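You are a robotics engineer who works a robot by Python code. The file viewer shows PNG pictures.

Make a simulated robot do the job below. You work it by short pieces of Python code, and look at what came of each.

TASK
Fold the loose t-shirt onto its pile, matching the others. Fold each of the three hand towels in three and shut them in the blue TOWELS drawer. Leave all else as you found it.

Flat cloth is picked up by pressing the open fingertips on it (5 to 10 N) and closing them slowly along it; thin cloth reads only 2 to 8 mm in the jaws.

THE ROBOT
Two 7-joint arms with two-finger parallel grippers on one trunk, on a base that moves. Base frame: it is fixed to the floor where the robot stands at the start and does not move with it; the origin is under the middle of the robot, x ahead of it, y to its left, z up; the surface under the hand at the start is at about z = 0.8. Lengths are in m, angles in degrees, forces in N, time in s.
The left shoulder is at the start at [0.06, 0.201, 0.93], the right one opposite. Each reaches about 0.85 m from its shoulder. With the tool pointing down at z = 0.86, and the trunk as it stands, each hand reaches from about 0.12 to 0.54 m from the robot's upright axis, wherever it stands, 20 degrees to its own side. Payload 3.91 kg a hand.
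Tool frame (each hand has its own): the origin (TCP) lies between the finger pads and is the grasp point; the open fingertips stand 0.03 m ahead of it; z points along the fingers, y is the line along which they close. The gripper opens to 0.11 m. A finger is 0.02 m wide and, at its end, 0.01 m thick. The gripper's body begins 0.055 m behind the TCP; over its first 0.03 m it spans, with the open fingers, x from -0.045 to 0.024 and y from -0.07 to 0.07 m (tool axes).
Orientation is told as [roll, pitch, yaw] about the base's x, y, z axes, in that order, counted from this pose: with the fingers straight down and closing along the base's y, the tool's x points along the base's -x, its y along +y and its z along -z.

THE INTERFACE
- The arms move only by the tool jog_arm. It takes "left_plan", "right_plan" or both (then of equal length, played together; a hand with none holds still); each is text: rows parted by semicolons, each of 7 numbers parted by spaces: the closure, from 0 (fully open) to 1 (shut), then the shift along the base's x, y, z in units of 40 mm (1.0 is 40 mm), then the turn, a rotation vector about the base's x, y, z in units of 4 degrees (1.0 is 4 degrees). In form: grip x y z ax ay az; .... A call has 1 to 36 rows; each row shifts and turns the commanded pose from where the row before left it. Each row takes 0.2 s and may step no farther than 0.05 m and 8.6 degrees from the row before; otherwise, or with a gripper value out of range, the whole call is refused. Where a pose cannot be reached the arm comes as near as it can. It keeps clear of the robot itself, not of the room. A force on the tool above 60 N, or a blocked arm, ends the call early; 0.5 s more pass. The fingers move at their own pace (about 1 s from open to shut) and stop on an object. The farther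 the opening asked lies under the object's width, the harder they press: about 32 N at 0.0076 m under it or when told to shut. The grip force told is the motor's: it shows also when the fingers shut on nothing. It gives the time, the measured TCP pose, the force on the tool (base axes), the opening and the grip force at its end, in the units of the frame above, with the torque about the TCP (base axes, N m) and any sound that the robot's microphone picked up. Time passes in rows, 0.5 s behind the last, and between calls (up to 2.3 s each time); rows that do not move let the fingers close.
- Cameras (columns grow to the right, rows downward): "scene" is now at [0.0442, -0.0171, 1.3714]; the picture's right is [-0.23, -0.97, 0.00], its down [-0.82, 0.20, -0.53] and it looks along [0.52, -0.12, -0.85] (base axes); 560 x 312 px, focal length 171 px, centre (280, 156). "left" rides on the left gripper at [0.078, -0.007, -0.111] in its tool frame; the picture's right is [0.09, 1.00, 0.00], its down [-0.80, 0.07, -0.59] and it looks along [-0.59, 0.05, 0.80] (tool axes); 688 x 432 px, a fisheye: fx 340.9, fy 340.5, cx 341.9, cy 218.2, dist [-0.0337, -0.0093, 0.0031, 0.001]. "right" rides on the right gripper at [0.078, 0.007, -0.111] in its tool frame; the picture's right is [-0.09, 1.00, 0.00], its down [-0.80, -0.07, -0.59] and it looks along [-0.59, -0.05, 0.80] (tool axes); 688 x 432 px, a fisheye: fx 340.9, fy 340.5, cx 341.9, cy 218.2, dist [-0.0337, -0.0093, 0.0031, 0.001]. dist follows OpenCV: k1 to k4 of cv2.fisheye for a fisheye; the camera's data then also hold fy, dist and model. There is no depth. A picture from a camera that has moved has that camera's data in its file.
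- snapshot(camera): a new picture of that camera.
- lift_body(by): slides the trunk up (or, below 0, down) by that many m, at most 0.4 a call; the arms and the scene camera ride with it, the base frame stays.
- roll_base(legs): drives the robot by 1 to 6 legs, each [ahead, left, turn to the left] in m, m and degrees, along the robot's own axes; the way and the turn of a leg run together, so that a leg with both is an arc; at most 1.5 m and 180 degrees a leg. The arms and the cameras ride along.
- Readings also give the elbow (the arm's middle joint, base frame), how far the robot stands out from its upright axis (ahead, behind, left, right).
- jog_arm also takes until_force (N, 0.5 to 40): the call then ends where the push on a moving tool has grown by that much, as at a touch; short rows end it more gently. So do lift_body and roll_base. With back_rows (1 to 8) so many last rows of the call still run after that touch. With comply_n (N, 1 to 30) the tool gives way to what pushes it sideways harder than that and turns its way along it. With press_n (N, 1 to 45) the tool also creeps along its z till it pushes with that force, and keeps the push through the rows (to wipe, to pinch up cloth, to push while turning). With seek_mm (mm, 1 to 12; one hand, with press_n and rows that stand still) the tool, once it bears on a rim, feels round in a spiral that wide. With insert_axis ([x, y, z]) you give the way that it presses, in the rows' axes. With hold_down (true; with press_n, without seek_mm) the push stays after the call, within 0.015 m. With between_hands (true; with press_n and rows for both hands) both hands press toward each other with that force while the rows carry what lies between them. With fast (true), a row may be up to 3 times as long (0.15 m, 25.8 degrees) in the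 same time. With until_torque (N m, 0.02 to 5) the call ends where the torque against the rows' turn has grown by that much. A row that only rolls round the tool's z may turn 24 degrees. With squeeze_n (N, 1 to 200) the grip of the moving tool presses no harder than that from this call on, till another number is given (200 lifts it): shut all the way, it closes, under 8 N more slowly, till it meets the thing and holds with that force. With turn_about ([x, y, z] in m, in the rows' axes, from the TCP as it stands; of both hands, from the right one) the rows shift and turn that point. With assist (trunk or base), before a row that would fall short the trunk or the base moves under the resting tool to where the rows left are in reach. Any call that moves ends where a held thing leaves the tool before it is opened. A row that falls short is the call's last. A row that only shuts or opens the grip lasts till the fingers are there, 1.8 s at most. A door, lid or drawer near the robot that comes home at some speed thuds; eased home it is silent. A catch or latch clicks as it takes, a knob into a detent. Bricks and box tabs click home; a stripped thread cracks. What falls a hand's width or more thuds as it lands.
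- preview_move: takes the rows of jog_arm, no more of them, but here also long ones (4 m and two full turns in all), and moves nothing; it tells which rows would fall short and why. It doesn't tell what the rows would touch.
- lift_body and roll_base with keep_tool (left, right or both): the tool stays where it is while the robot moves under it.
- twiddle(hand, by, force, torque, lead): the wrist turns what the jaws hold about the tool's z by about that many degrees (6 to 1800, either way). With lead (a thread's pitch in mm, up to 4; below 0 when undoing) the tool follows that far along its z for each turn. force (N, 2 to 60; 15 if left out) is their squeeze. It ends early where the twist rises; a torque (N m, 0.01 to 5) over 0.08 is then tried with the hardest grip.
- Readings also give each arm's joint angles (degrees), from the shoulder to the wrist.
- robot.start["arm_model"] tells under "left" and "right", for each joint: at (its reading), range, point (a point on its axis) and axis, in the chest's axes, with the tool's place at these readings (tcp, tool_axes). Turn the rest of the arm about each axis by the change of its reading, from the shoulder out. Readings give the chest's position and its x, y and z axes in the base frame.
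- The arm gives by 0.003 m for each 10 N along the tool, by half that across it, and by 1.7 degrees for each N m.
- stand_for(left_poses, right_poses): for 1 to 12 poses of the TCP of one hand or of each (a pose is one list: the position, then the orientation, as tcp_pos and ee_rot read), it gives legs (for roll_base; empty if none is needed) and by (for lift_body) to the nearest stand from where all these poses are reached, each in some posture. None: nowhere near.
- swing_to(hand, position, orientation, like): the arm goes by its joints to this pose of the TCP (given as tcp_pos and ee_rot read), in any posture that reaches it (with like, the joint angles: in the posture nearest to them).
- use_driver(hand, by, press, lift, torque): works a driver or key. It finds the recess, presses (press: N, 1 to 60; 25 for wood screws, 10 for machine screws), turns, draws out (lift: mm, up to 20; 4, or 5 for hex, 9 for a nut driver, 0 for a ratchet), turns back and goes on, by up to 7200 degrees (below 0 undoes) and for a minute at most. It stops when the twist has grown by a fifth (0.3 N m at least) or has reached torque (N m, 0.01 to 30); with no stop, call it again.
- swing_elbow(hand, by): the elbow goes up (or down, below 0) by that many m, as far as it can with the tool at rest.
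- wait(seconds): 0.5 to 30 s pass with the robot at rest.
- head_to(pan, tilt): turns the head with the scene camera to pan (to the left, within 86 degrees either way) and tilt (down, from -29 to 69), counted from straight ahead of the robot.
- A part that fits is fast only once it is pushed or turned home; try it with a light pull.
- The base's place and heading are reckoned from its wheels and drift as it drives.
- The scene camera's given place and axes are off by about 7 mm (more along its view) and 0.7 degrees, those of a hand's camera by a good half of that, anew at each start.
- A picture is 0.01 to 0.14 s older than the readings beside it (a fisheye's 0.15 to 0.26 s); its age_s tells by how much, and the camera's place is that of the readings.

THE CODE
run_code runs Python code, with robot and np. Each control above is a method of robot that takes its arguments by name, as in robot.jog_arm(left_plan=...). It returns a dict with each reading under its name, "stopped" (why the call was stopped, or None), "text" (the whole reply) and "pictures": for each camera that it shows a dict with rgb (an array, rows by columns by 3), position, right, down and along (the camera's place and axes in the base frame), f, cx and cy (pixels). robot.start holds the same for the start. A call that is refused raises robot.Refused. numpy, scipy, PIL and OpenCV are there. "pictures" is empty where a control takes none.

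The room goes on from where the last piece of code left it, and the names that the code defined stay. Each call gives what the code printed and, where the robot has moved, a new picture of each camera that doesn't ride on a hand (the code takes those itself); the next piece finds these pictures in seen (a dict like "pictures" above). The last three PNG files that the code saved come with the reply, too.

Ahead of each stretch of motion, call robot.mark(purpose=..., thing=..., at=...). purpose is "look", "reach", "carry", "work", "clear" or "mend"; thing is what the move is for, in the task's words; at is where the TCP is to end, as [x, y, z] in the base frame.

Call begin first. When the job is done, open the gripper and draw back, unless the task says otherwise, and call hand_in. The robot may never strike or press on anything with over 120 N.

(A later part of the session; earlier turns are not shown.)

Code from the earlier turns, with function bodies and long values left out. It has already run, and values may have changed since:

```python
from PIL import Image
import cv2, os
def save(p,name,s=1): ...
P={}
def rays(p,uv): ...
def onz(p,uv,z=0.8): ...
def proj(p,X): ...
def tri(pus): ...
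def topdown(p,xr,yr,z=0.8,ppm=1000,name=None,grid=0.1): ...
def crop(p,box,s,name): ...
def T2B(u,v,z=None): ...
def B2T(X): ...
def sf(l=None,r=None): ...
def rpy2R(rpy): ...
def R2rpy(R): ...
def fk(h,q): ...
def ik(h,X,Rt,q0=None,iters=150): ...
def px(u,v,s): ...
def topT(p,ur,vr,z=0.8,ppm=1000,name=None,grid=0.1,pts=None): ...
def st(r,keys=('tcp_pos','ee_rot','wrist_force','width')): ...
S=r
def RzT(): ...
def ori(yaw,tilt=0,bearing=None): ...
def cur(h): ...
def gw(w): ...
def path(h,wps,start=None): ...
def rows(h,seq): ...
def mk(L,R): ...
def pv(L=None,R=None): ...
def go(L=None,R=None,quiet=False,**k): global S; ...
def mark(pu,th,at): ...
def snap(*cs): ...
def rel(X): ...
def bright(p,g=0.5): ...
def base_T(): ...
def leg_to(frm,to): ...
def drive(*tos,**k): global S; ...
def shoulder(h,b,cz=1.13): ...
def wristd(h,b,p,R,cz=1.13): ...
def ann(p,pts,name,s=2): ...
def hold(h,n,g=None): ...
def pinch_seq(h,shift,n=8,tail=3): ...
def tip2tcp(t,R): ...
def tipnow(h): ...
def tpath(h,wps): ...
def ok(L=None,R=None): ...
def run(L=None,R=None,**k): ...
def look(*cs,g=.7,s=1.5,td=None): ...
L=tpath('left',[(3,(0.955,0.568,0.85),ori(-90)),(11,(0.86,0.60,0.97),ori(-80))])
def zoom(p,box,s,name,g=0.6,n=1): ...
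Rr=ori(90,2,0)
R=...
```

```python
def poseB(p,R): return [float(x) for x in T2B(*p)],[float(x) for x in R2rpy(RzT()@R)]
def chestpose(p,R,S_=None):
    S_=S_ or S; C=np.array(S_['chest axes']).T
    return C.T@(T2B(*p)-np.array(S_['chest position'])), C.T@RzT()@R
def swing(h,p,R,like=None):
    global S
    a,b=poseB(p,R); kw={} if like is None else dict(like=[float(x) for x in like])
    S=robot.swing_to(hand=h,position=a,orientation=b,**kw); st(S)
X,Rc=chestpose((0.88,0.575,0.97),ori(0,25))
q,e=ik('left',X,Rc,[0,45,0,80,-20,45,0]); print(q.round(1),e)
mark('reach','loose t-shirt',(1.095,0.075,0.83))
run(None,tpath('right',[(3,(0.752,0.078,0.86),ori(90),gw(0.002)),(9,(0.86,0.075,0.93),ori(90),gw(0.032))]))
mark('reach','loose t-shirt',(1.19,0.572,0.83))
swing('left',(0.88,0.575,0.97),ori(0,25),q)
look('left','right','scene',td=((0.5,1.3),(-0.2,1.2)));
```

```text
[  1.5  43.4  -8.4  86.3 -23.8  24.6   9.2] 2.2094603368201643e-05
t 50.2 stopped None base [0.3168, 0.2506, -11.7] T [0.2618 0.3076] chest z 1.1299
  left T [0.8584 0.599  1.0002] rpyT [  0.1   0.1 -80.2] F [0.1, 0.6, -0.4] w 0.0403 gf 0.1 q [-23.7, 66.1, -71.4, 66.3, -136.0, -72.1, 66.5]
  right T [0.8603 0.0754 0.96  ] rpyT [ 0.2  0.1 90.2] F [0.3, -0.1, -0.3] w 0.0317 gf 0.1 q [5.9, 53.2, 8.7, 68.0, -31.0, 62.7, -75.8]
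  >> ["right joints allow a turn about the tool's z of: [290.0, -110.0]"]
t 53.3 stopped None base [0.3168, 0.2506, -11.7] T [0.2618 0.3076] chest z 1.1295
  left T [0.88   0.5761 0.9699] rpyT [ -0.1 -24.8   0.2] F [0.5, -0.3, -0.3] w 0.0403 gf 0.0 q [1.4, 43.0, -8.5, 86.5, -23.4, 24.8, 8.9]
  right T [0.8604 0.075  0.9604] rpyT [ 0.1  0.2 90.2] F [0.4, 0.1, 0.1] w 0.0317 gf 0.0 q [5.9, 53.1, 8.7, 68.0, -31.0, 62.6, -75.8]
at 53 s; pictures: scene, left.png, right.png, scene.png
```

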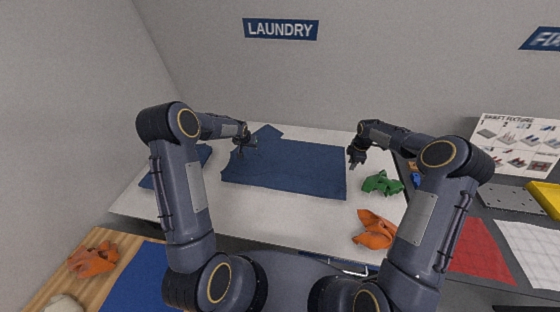

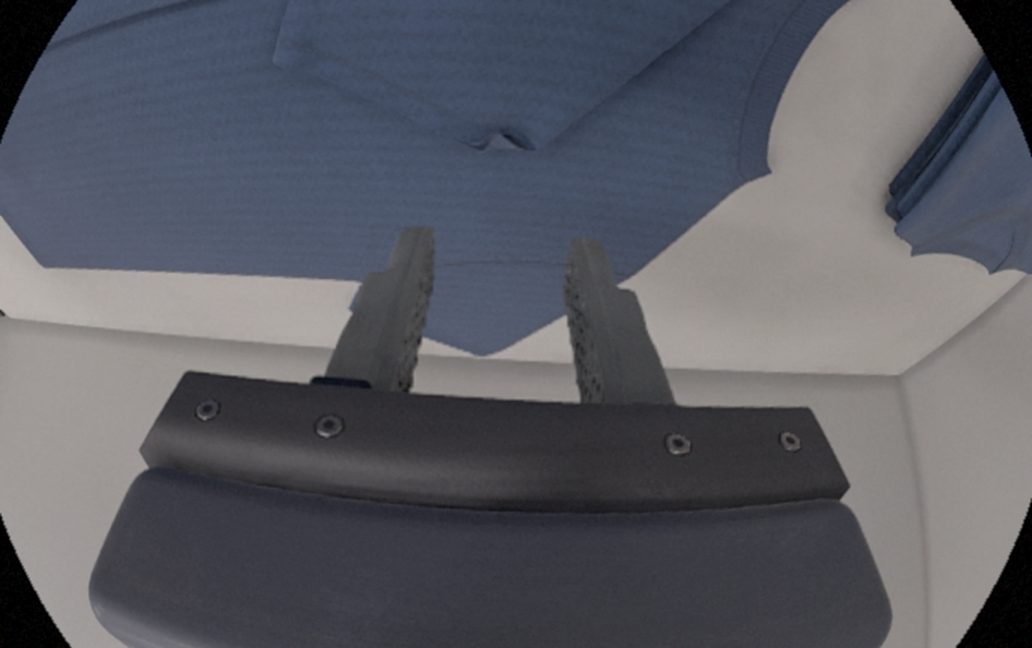

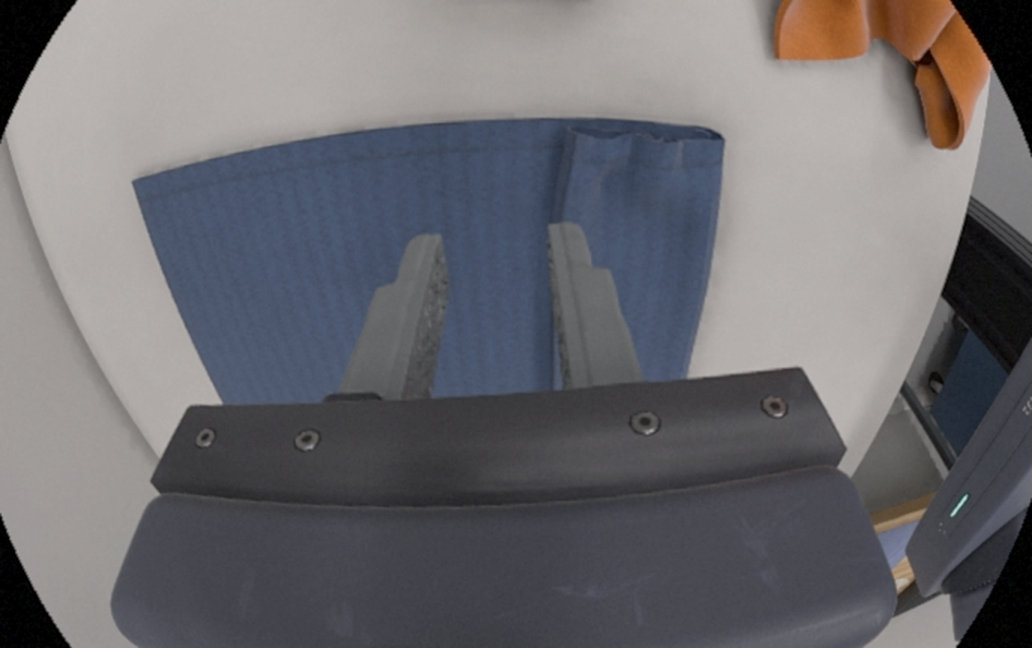

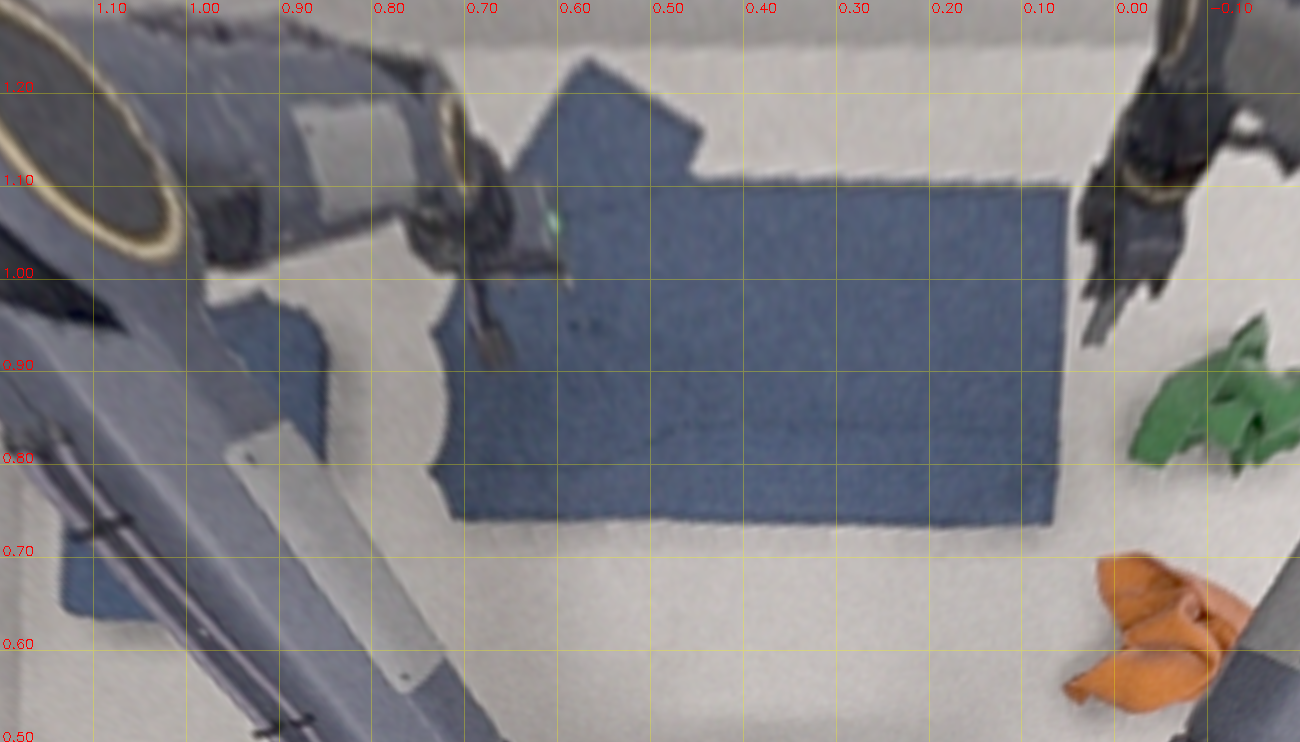

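```python
print(B2T(onz(P['right_'],[px(133,182,1.5),px(724,140,1.5),px(570,130,1.5),px(690,380,1.5)],0.804)))
print(B2T(onz(P['left_'],[px(484,356,1.5),px(43,266,1.5),px(770,174,1.5),px(902,376,1.5),px(600,365,1.5)],0.802)))
drive((0.44,0.31,0))
L=tpath('left',[(7,(1.185,0.572,0.87),ori(0,30),gw(0.045))])
R=tpath('right',[(7,(1.095,0.072,0.87),ori(90),gw(0.032))])
run(L,R)
look('left','right');
```

```text
[[1.1173 0.0491 0.804 ]
 [0.7403 0.0729 0.804 ]
 [0.829  0.0662 0.804 ]
 [0.7434 0.2533 0.804 ]]
[[1.2593 0.5691 0.802 ]
 [1.1238 0.0173 0.802 ]
 [0.9563 0.7457 0.802 ]
 [1.2513 1.1705 0.802 ]
 [1.2623 0.6971 0.802 ]]
t 55.2 stopped None base [0.4941, 0.2156, -11.3] T [0.4425 0.3079] chest z 1.1295
  left T [1.0578 0.5848 0.9694] rpyT [ -0.1 -24.7   0.8] F [0.2, 0.1, -0.3] w 0.0403 gf 0.1 q [1.3, 43.1, -8.5, 86.5, -23.4, 24.9, 9.0]
  right T [1.0431 0.0841 0.9598] rpyT [ 0.1  0.2 90.8] F [0.5, 0.2, 0.1] w 0.0317 gf 0.2 q [5.9, 53.2, 8.7, 68.0, -31.0, 62.6, -75.8]
t 57.2 stopped None base [0.4939, 0.2157, -11.3] T [0.4423 0.3079] chest z 1.1295
  left T [1.1694 0.5722 0.8962] rpyT [  0.  -30.1  -0.1] F [0.1, 0.0, -0.3] w 0.0434 gf 0.1 q [5.1, 65.4, -5.2, 58.1, -22.1, 25.3, 5.9]
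  right T [1.094  0.0721 0.9002] rpyT [ 0.   0.1 90.2] F [0.3, -0.2, -0.2] w 0.0317 gf 0.1 q [7.6, 67.2, 8.3, 49.8, -30.9, 64.9, -80.7]
  >> ["left joints allow a turn about the tool's z of: [200.0, -210.0]", "right joints allow a turn about the tool's z of: [280.0, -100.0]"]
at 57 s; pictures: scene, left.png, right.png
```

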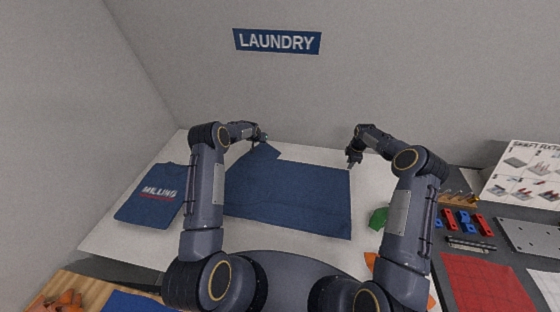

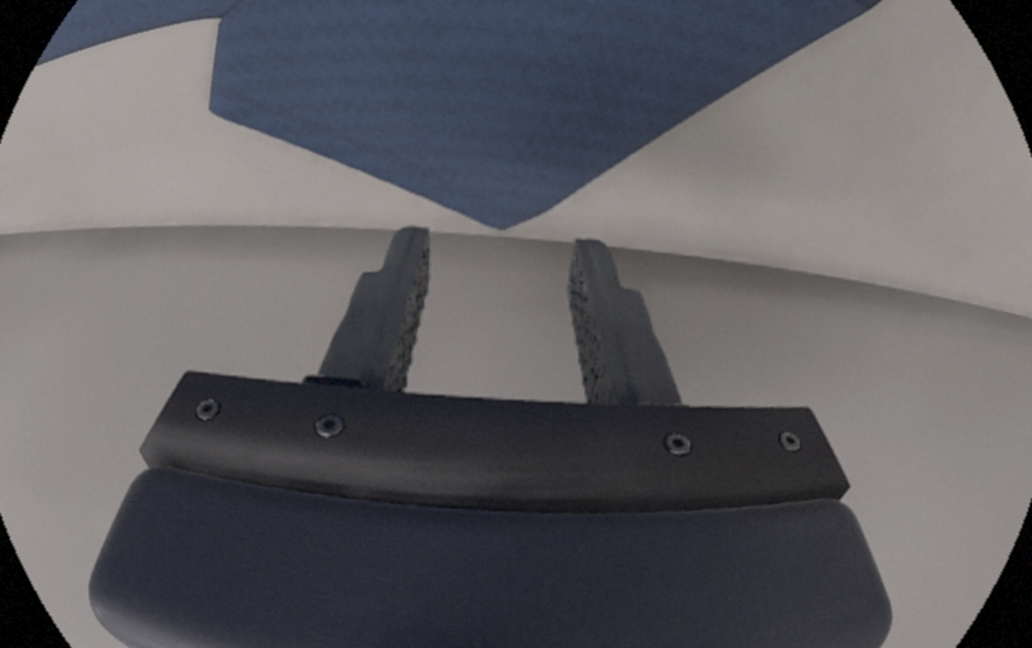

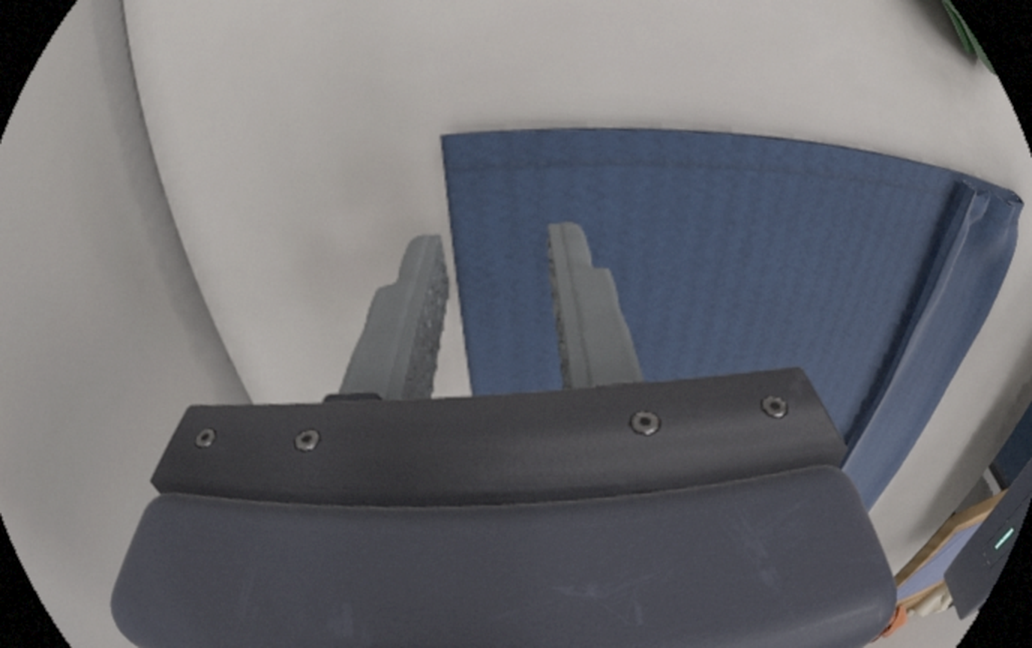

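```python
hc=B2T(onz(P['right_'],[px(442,136,1.5),px(1020,200,1.5)],0.803)); sl=B2T(onz(P['left_'],[px(501,230,1.5),px(209,108,1.5),px(220,18,1.5),px(250,226,1.5)],0.803)); print(hc,sl)
eu,ev=hc[0,:2]; su,sv=sl[0,:2]
L=tpath('left',[(5,(su-0.028,sv-0.002,0.813),ori(0,30),gw(0.04))])
R=tpath('right',[(5,(eu-0.006-0.016,ev+0.02,0.808),ori(90))])
run(L,R)
go(hold('left',5),hold('right',5),press_n=7)
look('left','right');
```

```text
[[1.1216 0.0463 0.803 ]
 [0.7466 0.0694 0.803 ]] [[1.266  0.5688 0.803 ]
 [1.1778 0.4366 0.803 ]
 [1.1314 0.4589 0.803 ]
 [1.2723 0.4237 0.803 ]]
t 59.1 stopped None base [0.4939, 0.2157, -11.3] T [0.4423 0.3079] chest z 1.1295
  left T [1.2238 0.5663 0.839 ] rpyT [  0.  -29.8  -0.1] F [0.3, -0.3, -0.8] w 0.0403 gf 0.1 q [7.8, 84.1, -1.3, 28.7, -20.5, 35.8, 0.2]
  right T [1.1    0.0658 0.8386] rpyT [ 0.1  0.  89.8] F [0.4, 0.1, 0.1] w 0.0317 gf 0.1 q [9.5, 74.9, 7.6, 44.5, -31.3, 61.6, -81.9]
  >> ["left joints allow a turn about the tool's z of: [180.0, -190.0]", "right joints allow a turn about the tool's z of: [280.0, -90.0]"]
t 60.3 stopped None base [0.4939, 0.2157, -11.3] T [0.4423 0.3079] chest z 1.1297
  left T [1.2297 0.5659 0.8326] rpyT [ -0.1 -30.    0.1] F [-1.5, 0.0, 5.1] w 0.0403 gf 0.0 q [8.1, 87.6, -0.6, 22.6, -20.1, 38.1, -1.2]
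  right T [1.1002 0.0662 0.8319] rpyT [ 0.1  0.  89.6] F [0.7, 0.8, 6.2] w 0.0317 gf 0.0 q [9.7, 76.1, 7.5, 43.4, -31.3, 61.5, -82.0]
  >> ["left joints allow a turn about the tool's z of: [170.0, -180.0]", "right joints allow a turn about the tool's z of: [280.0, -90.0]"]
at 60 s; pictures: scene, left.png, right.png
```

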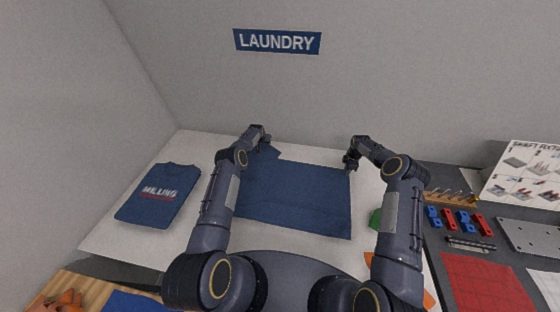

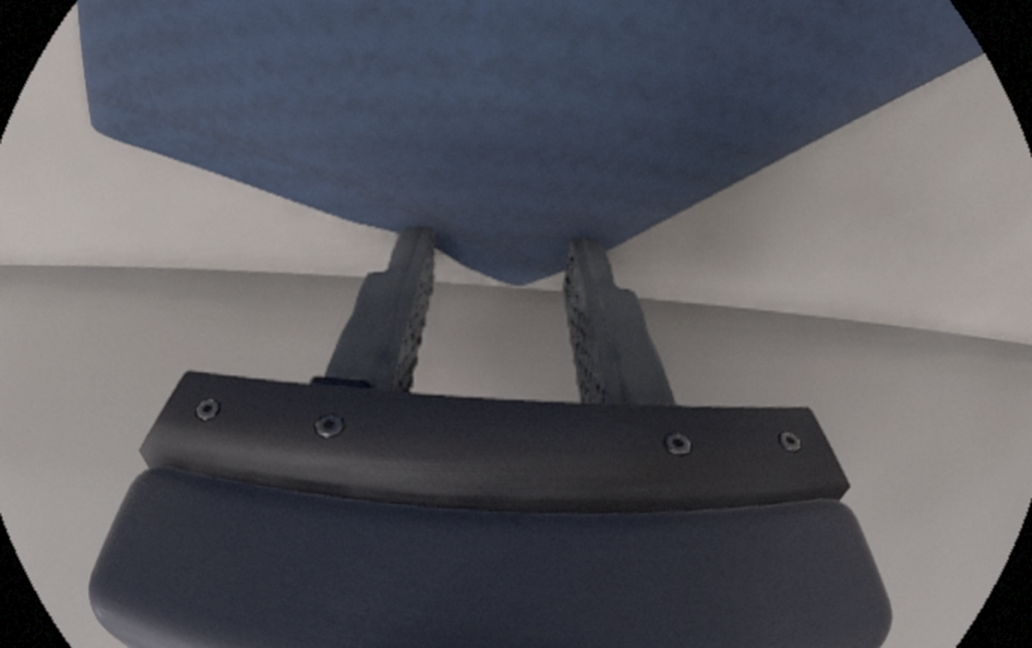

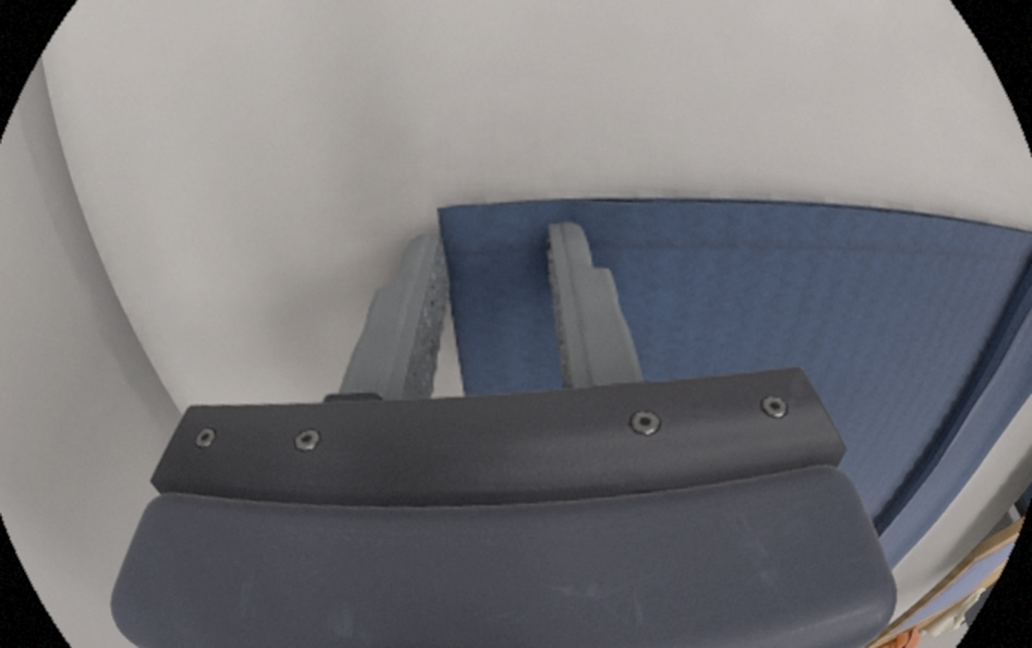

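```python
mark('work','loose t-shirt',(1.085,0.066,0.832))
go(pinch_seq('left',(0,0),n=7,tail=4),pinch_seq('right',(-0.013,0),n=7,tail=4),press_n=7)
a,b_=snap('left','right')
zoom(a,(240,80,440,230),5,'c1.png');zoom(b_,(240,80,440,230),5,'c2.png')
```

```text
t 63.1 stopped None base [0.4939, 0.2157, -11.3] T [0.4423 0.3079] chest z 1.1295
  left T [1.2313 0.5654 0.8325] rpyT [ -0.2 -30.5   0.2] F [-0.6, -0.7, 7.3] w 0.0031 gf 31.6 q [8.1, 87.7, -0.5, 22.4, -20.0, 37.7, -1.2]
  right T [1.0884 0.0668 0.8322] rpyT [-0.3  0.  89.6] F [1.9, -0.1, 7.1] w 0.0063 gf 8.6 q [9.9, 73.4, 7.0, 49.3, -31.7, 58.1, -80.2]
  >> ["left joints allow a turn about the tool's z of: [170.0, -180.0]", "right joints allow a turn about the tool's z of: [280.0, -100.0]"]
at 63 s; pictures: scene, c1.png, c2.png
```

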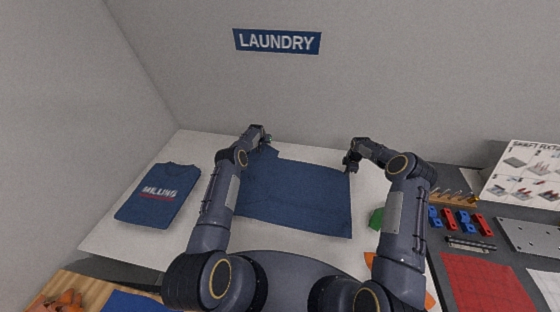

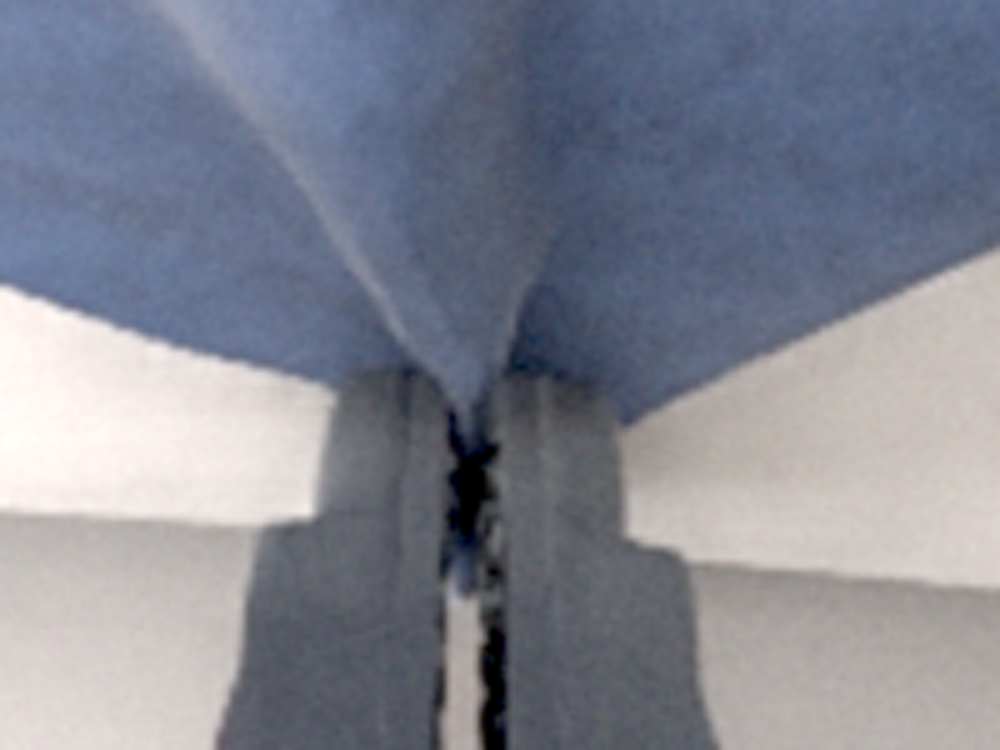

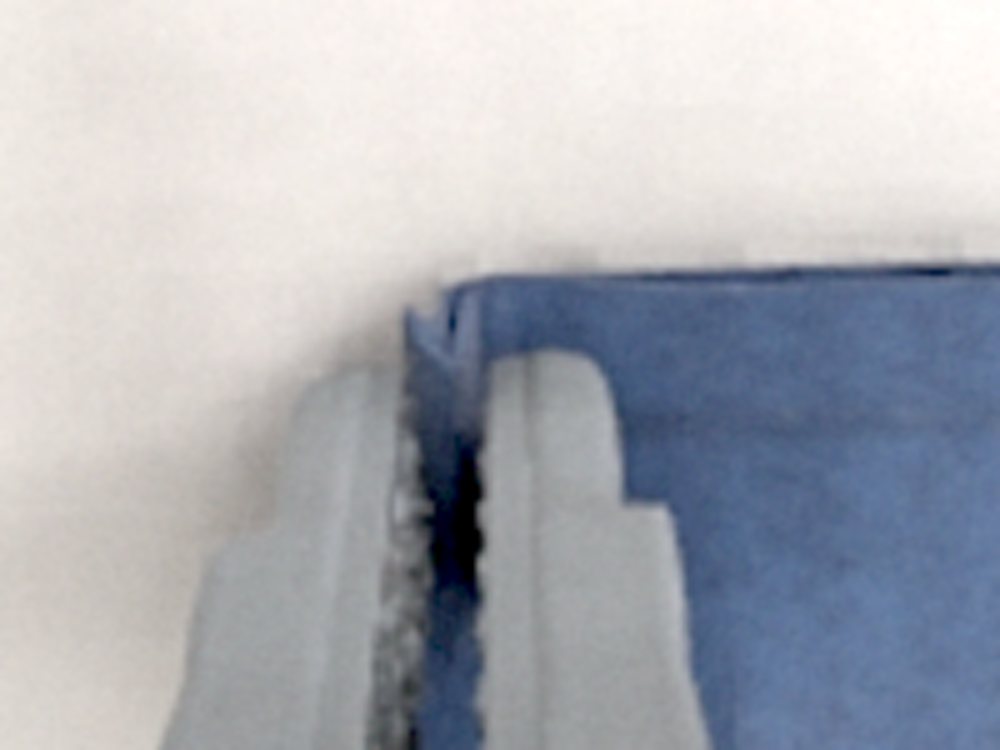

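```python
L=tpath('left',[(2,None),(8,(1.15,0.568,0.925),ori(0,35)),(15,(1.01,0.57,1.0),ori(0,45))])
R=tpath('right',[(2,None),(8,(1.058,0.068,0.848),ori(90,8,0)),(15,(1.003,0.072,0.876),ori(90,22,0))])
mark('work','loose t-shirt',(0.99,0.57,1.02))
run(L,R)
drive((0.27,0.31,0),keep_tool='both')
look('left','right','scene',td=((0.5,1.3),(-0.2,1.2)));
```

```text
t 66.7 stopped None base [0.4939, 0.2157, -11.3] T [0.4423 0.3079] chest z 1.1294
  left T [0.9876 0.571  1.016 ] rpyT [  0.  -44.1  -0.2] F [0.2, -0.8, -1.3] w 0.0031 gf 31.9 q [-18.1, 30.7, -31.5, 115.4, -22.1, -9.9, 11.8]
  right T [0.991  0.072  0.9007] rpyT [-21.5  -0.2  90.2] F [0.3, 0.1, 0.3] w 0.004 gf 32.1 q [-0.2, 45.7, -9.6, 101.0, -45.2, 13.5, -56.6]
  >> ["left joints allow a turn about the tool's z of: [290.0, -330.0]", "right joints allow a turn about the tool's z of: [330.0, -140.0]"]
t 70.8 stopped None base [0.3262, 0.2499, -11.2] T [0.2712 0.3087] chest z 1.1295
  left T [0.9903 0.5687 1.0163] rpyT [  0.1 -44.6  -0.3] F [0.1, -0.1, -0.6] w 0.0031 gf 32.1 q [-2.0, 49.0, -11.1, 75.1, -23.0, 10.8, 10.2]
  right T [0.9931 0.0702 0.9005] rpyT [-21.6  -0.2  90.2] F [0.2, 0.0, 0.2] w 0.004 gf 32.0 q [8.5, 67.3, 8.2, 52.0, -36.4, 41.3, -77.1]
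at 71 s; pictures: scene, left.png, right.png, scene.png
```

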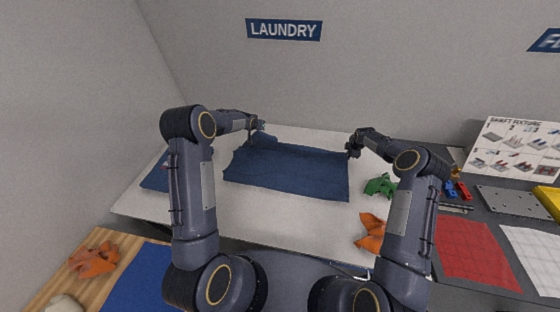

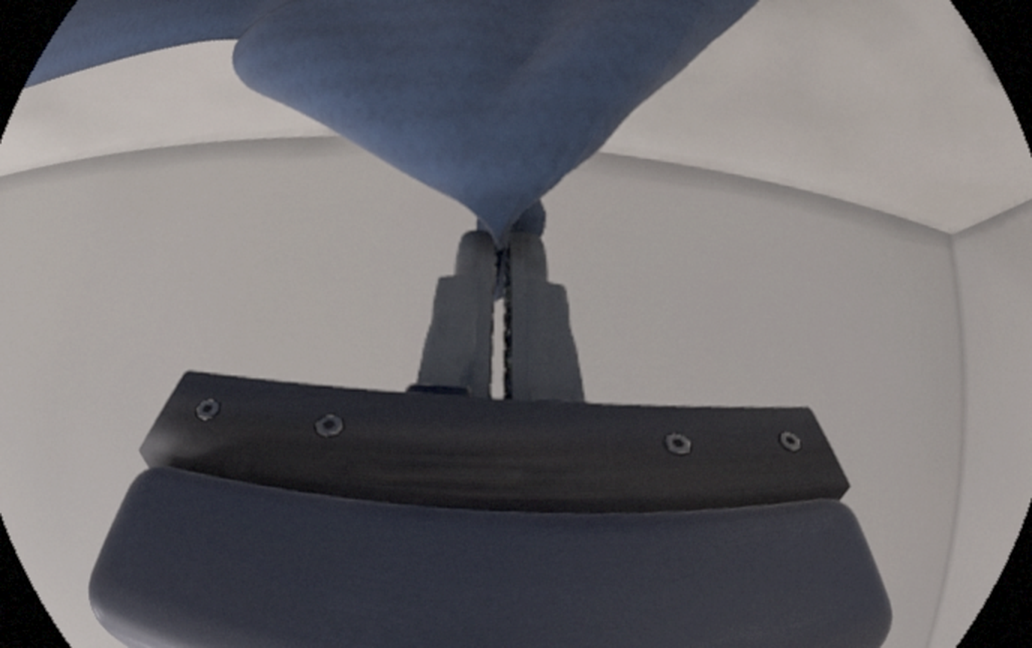

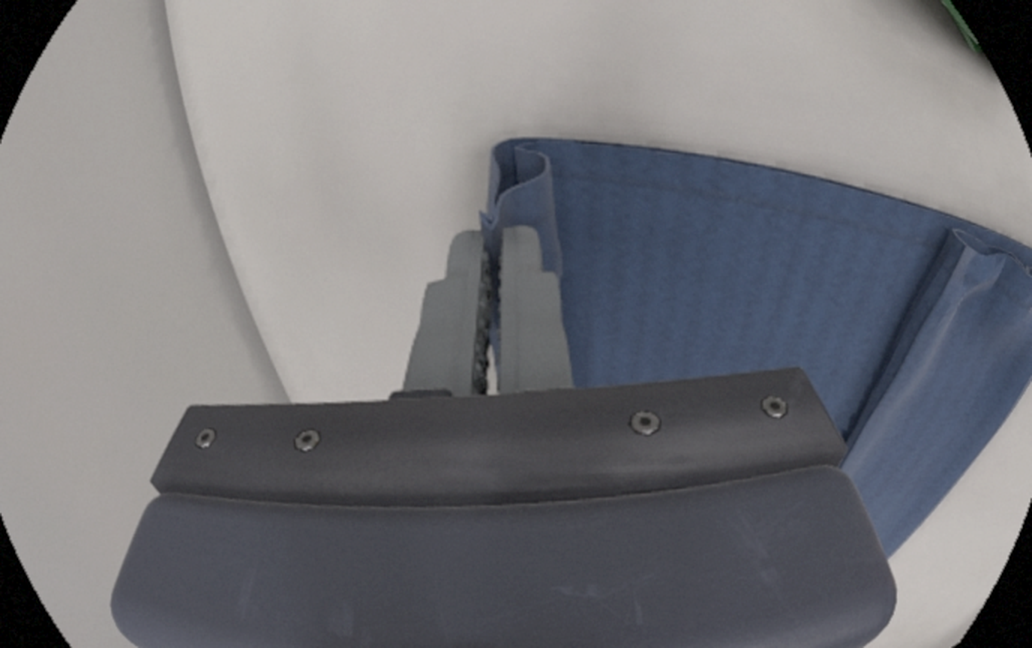

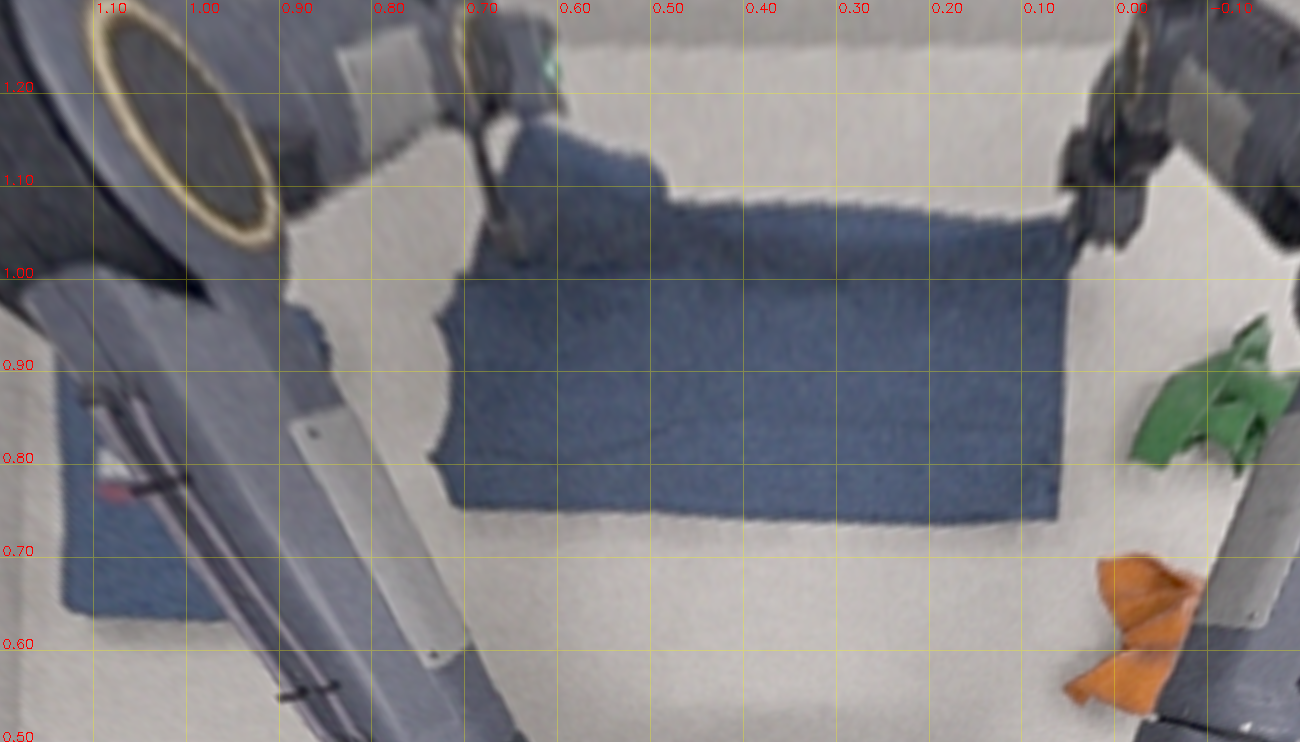

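```python
L=tpath('left',[(6,(0.89,0.57,0.935),ori(0,48)),(13,(0.798,0.57,0.826),ori(0,50))])
R=tpath('right',[(6,(0.958,0.076,0.855),ori(90,32,0)),(13,(0.925,0.078,0.819),ori(90,38,0))])
mark('work','loose t-shirt',(0.78,0.57,0.845))
run(L,R)
look('left','right','scene',td=((0.5,1.3),(-0.2,1.2)));
```

```text
t 74.1 stopped None base [0.3263, 0.2499, -11.2] T [0.2713 0.3088] chest z 1.1298
  left T [0.7746 0.5702 0.8459] rpyT [  0.1 -50.1  -0.2] F [0.4, -0.8, -0.8] w 0.0031 gf 32.1 q [-5.9, 62.2, -29.7, 119.9, -12.9, -53.0, 7.2]
  right T [0.906  0.0784 0.8427] rpyT [-38.    0.2  90.2] F [0.3, 0.0, 0.9] w 0.004 gf 31.8 q [-12.4, 66.5, -32.3, 89.4, -35.8, -14.0, -50.5]
  >> ["left joints allow a turn about the tool's z of: [260.0, -310.0]", "right joints allow a turn about the tool's z of: [360.0, -200.0]"]
at 74 s; pictures: scene, left.png, right.png, scene.png
```

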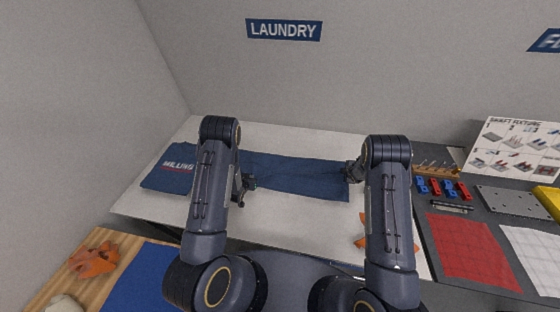

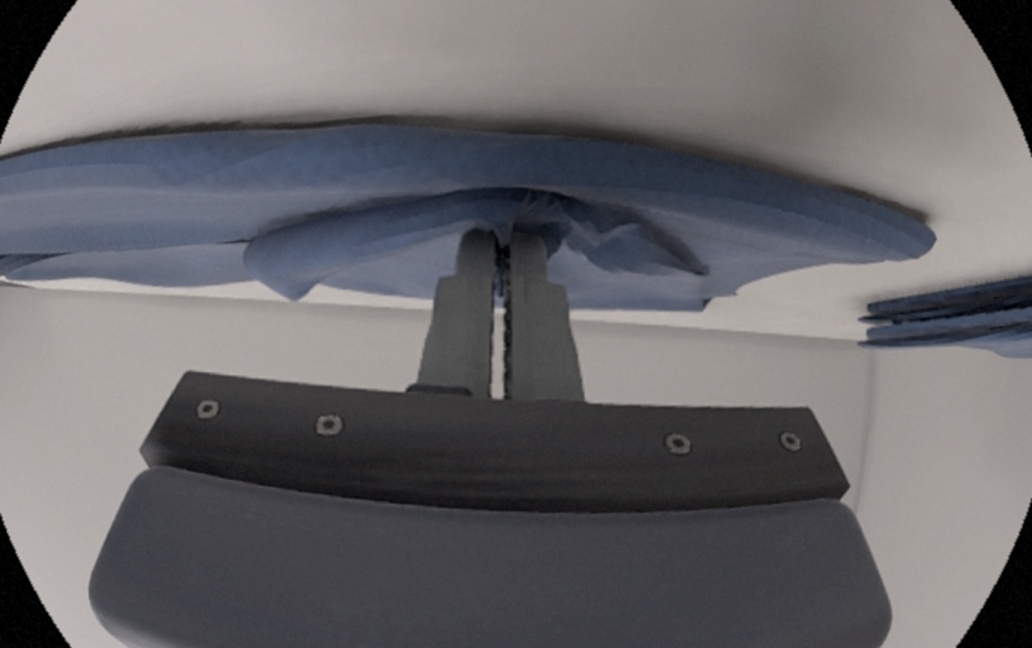

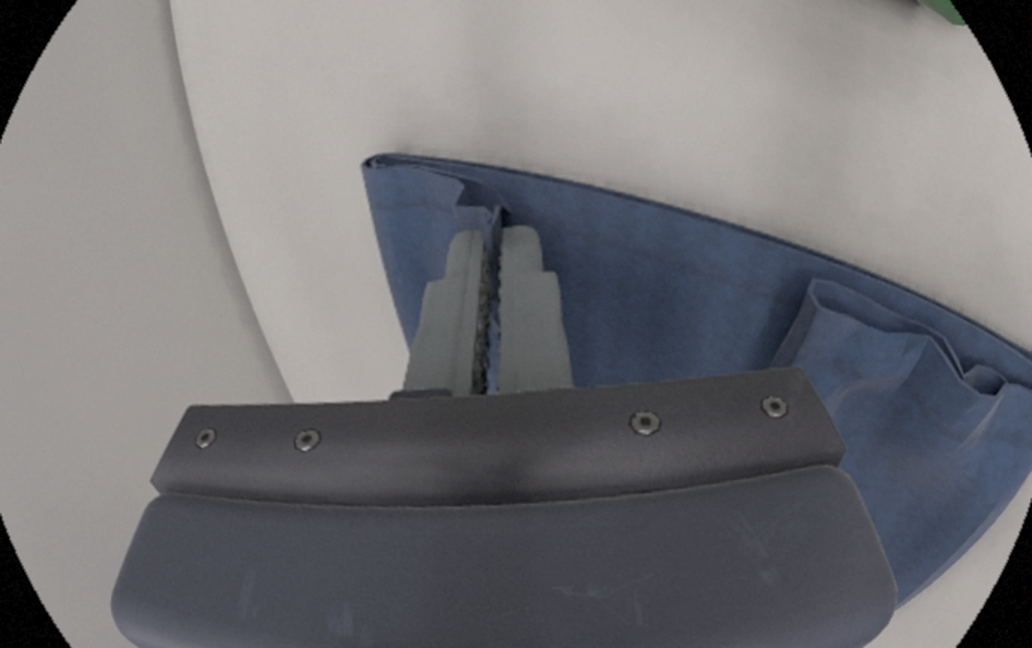

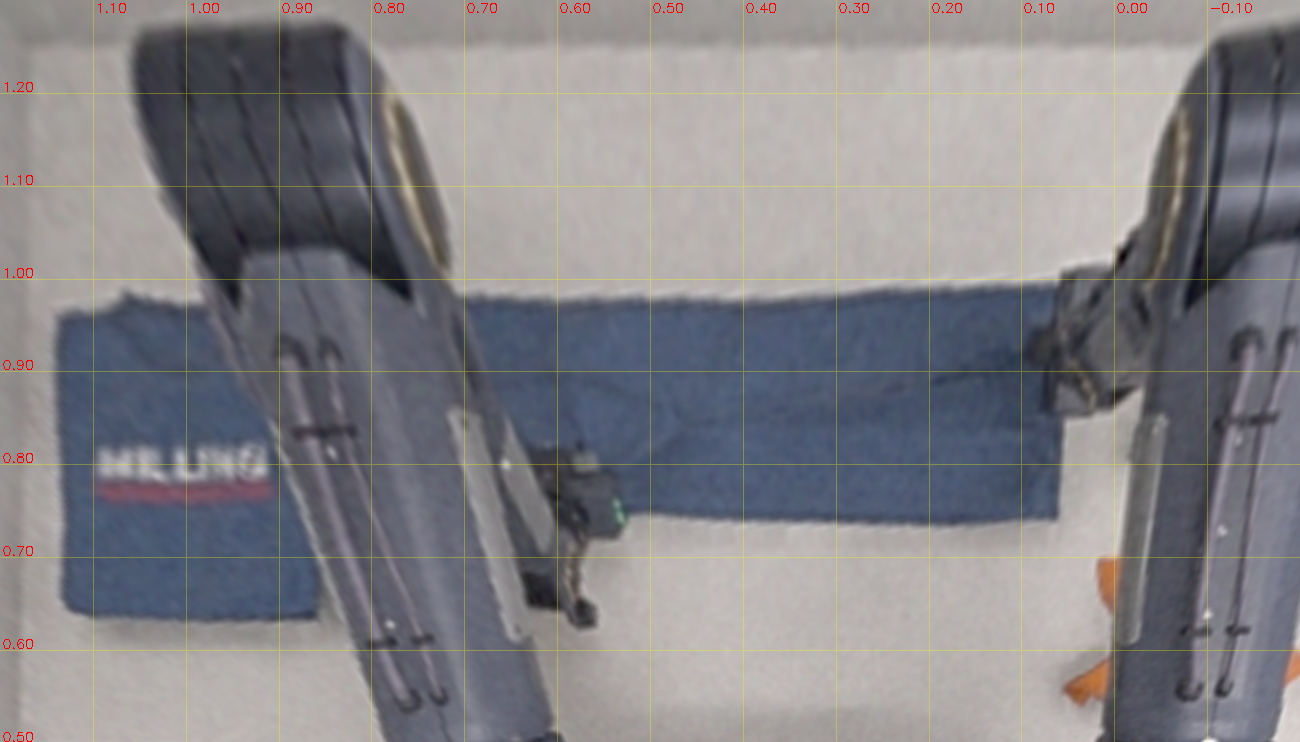

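```python
L=tpath('left',[(5,(0.88,0.57,0.925),ori(0,48)),(10,(0.985,0.57,0.978),ori(0,45)),(13,(1.035,0.57,0.95),ori(0,45))])
R=tpath('right',[(5,(0.955,0.076,0.852),ori(90,32,0)),(10,(0.995,0.074,0.872),ori(90,26,0)),(13,(1.02,0.072,0.86),ori(90,26,0))])
mark('mend','loose t-shirt',(0.84,0.57,0.845))
run(L,R)
o=look('left','scene',td=((0.5,1.3),(-0.2,1.2)));
```

```text
t 77.6 stopped None base [0.3263, 0.2499, -11.2] T [0.2713 0.3088] chest z 1.1291
  left T [1.0138 0.5701 0.9712] rpyT [  0.2 -45.    0.1] F [-0.3, -0.7, -1.0] w 0.0031 gf 31.5 q [0.0, 56.8, -11.2, 68.6, -22.2, 8.6, 10.1]
  right T [1.007  0.0719 0.8876] rpyT [-26.1   0.   89.8] F [-0.2, -0.2, 0.5] w 0.004 gf 31.8 q [9.5, 69.3, 9.7, 51.9, -41.9, 35.8, -73.2]
  >> ["left joints allow a turn about the tool's z of: [220.0, -230.0]", "right joints allow a turn about the tool's z of: [290.0, -100.0]"]
at 78 s; pictures: scene, left.png, scene.png
```

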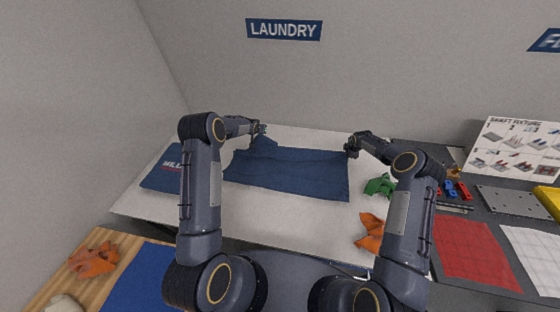

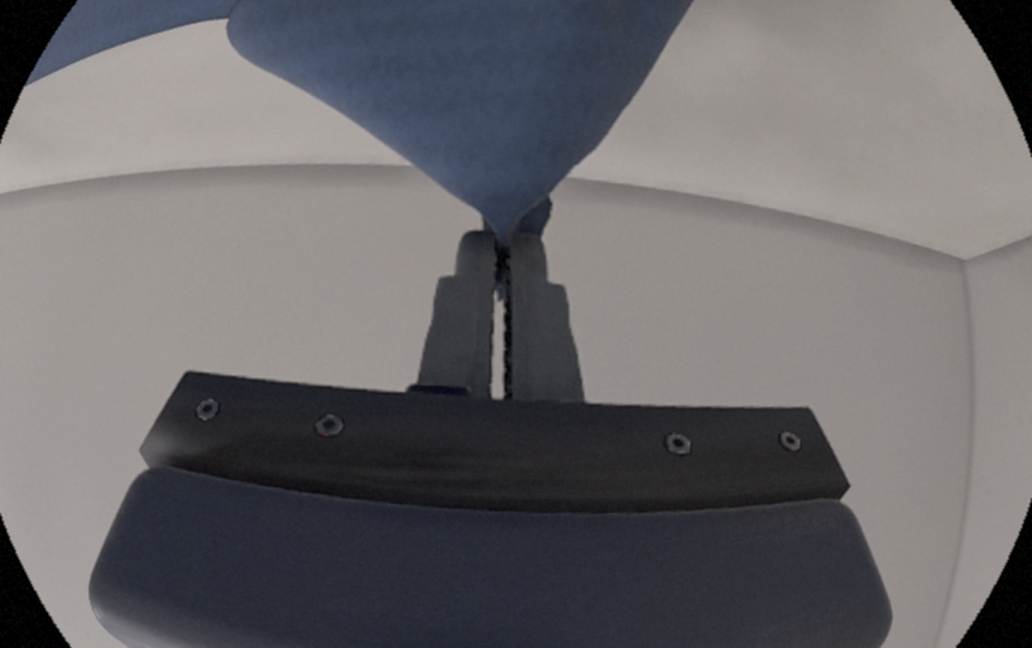

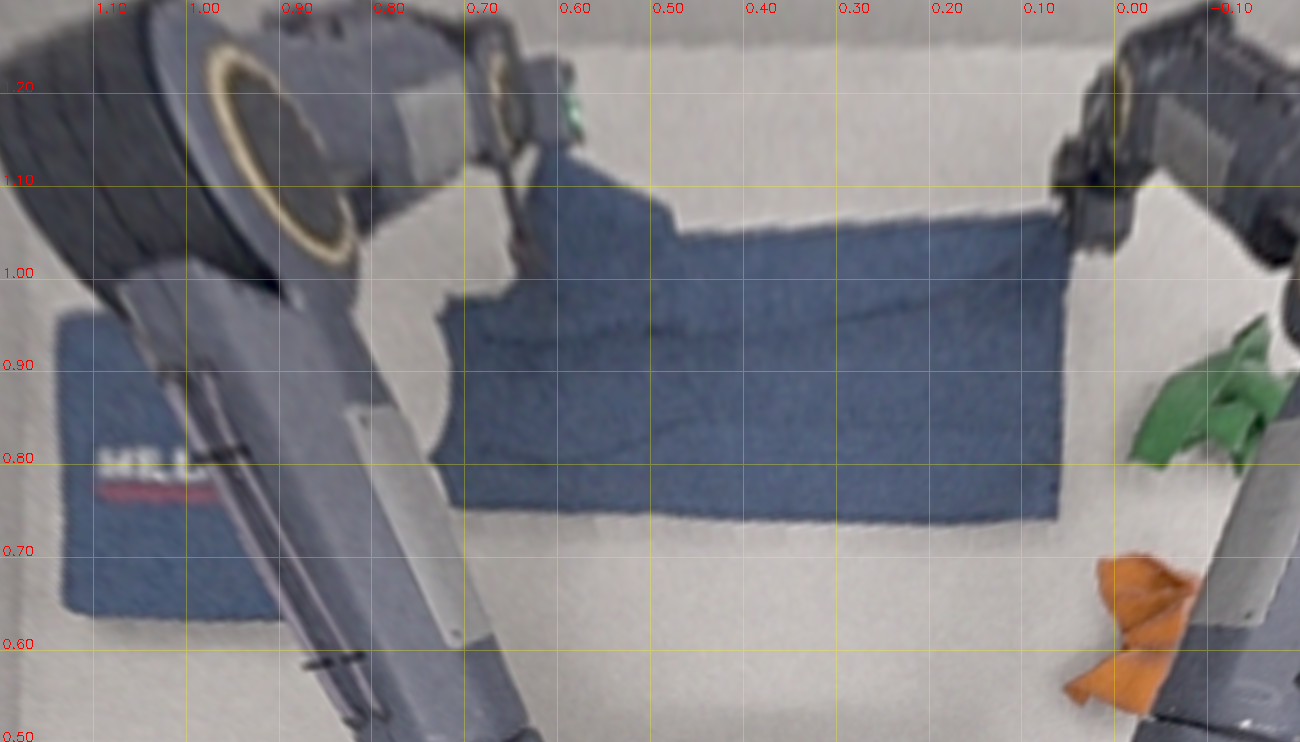

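```python
L=tpath('left',[(7,(1.125,0.57,0.955),ori(0,55))])
R=tpath('right',[(7,(1.04,0.072,0.85),ori(90,30,0))])
run(L,R)
o=look('scene',td=((0.5,1.3),(-0.2,1.2)));
```

```text
t 80.1 stopped None base [0.3263, 0.2499, -11.2] T [0.2713 0.3088] chest z 1.129
  left T [1.1008 0.5706 0.9718] rpyT [ -0.7 -55.    0.6] F [0.0, -0.7, -0.9] w 0.0031 gf 31.9 q [4.8, 70.2, -4.3, 44.5, -22.5, 9.0, 5.8]
  right T [1.0254 0.072  0.8753] rpyT [-29.8   0.   90. ] F [0.2, 0.1, 0.6] w 0.004 gf 31.4 q [9.6, 72.5, 9.1, 48.4, -42.7, 31.9, -73.1]
  >> ["left joints allow a turn about the tool's z of: [200.0, -230.0]", "right joints allow a turn about the tool's z of: [290.0, -100.0]"]
at 80 s; pictures: scene, scene.png
```

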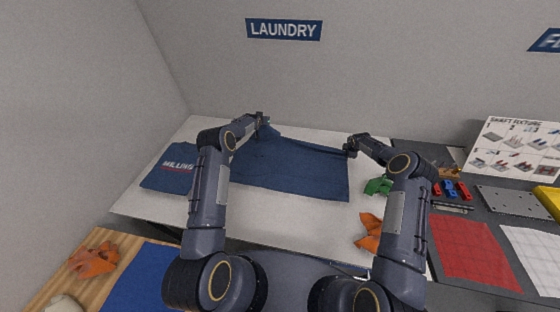

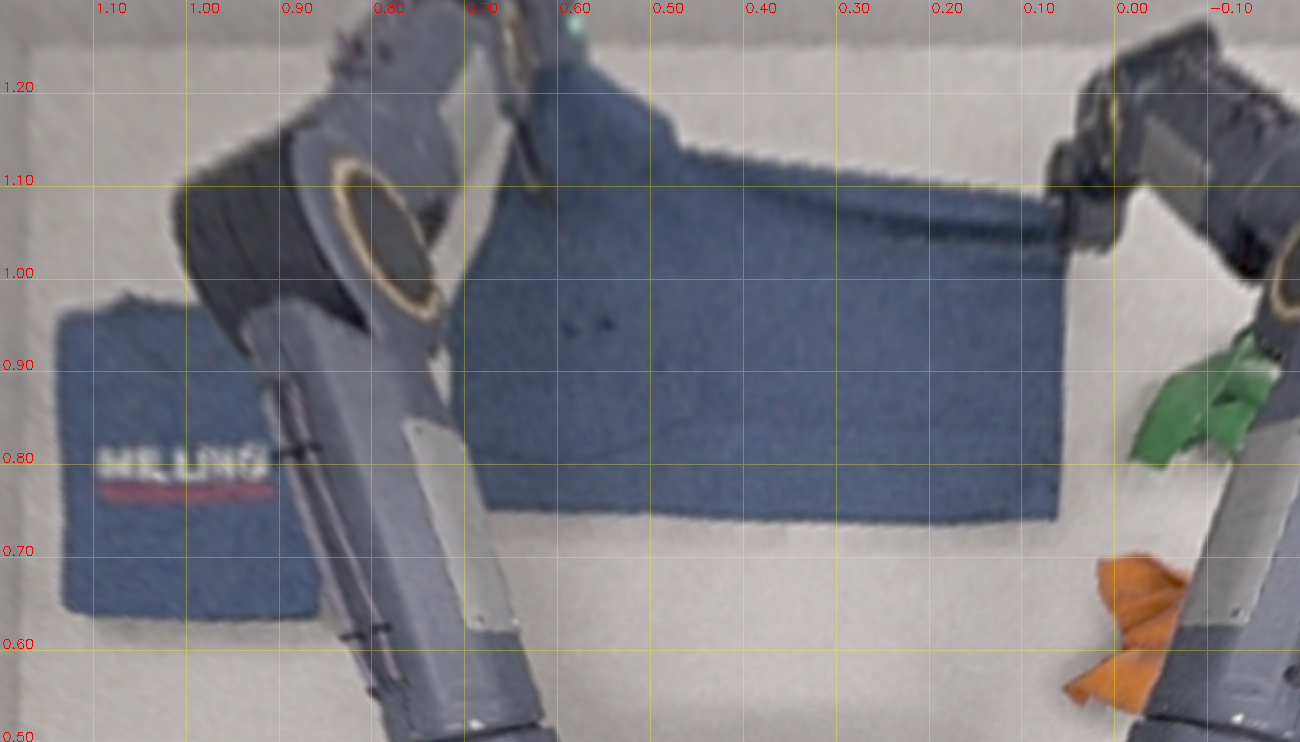

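```python
L=tpath('left',[(4,(1.045,0.57,0.995),ori(0,50)),(9,(0.94,0.57,0.92),ori(0,48)),(14,(0.842,0.57,0.828),ori(0,48))])
R=tpath('right',[(4,(1.008,0.073,0.874),ori(90,28,0)),(9,(0.977,0.076,0.848),ori(90,32,0)),(14,(0.945,0.078,0.819),ori(90,36,0))])
mark('work','loose t-shirt',(0.82,0.57,0.848))
run(L,R)
look('left','right','scene',td=((0.5,1.3),(-0.2,1.2)));
```

```text
t 83.5 stopped None base [0.3263, 0.2499, -11.2] T [0.2713 0.3088] chest z 1.13
  left T [0.8194 0.5695 0.8478] rpyT [  0.2 -48.1  -0.2] F [0.8, -0.5, -0.6] w 0.0031 gf 32.7 q [-6.7, 61.4, -28.9, 111.4, -13.7, -41.7, 9.0]
  right T [0.9277 0.0776 0.8432] rpyT [-35.7   0.   90. ] F [0.4, -0.3, 0.6] w 0.004 gf 32.7 q [-6.8, 65.5, -24.2, 82.7, -45.2, -4.9, -46.5]
  >> ["left joints allow a turn about the tool's z of: [260.0, -320.0]", "right joints allow a turn about the tool's z of: [360.0, -200.0]"]
at 84 s; pictures: scene, left.png, right.png, scene.png
```

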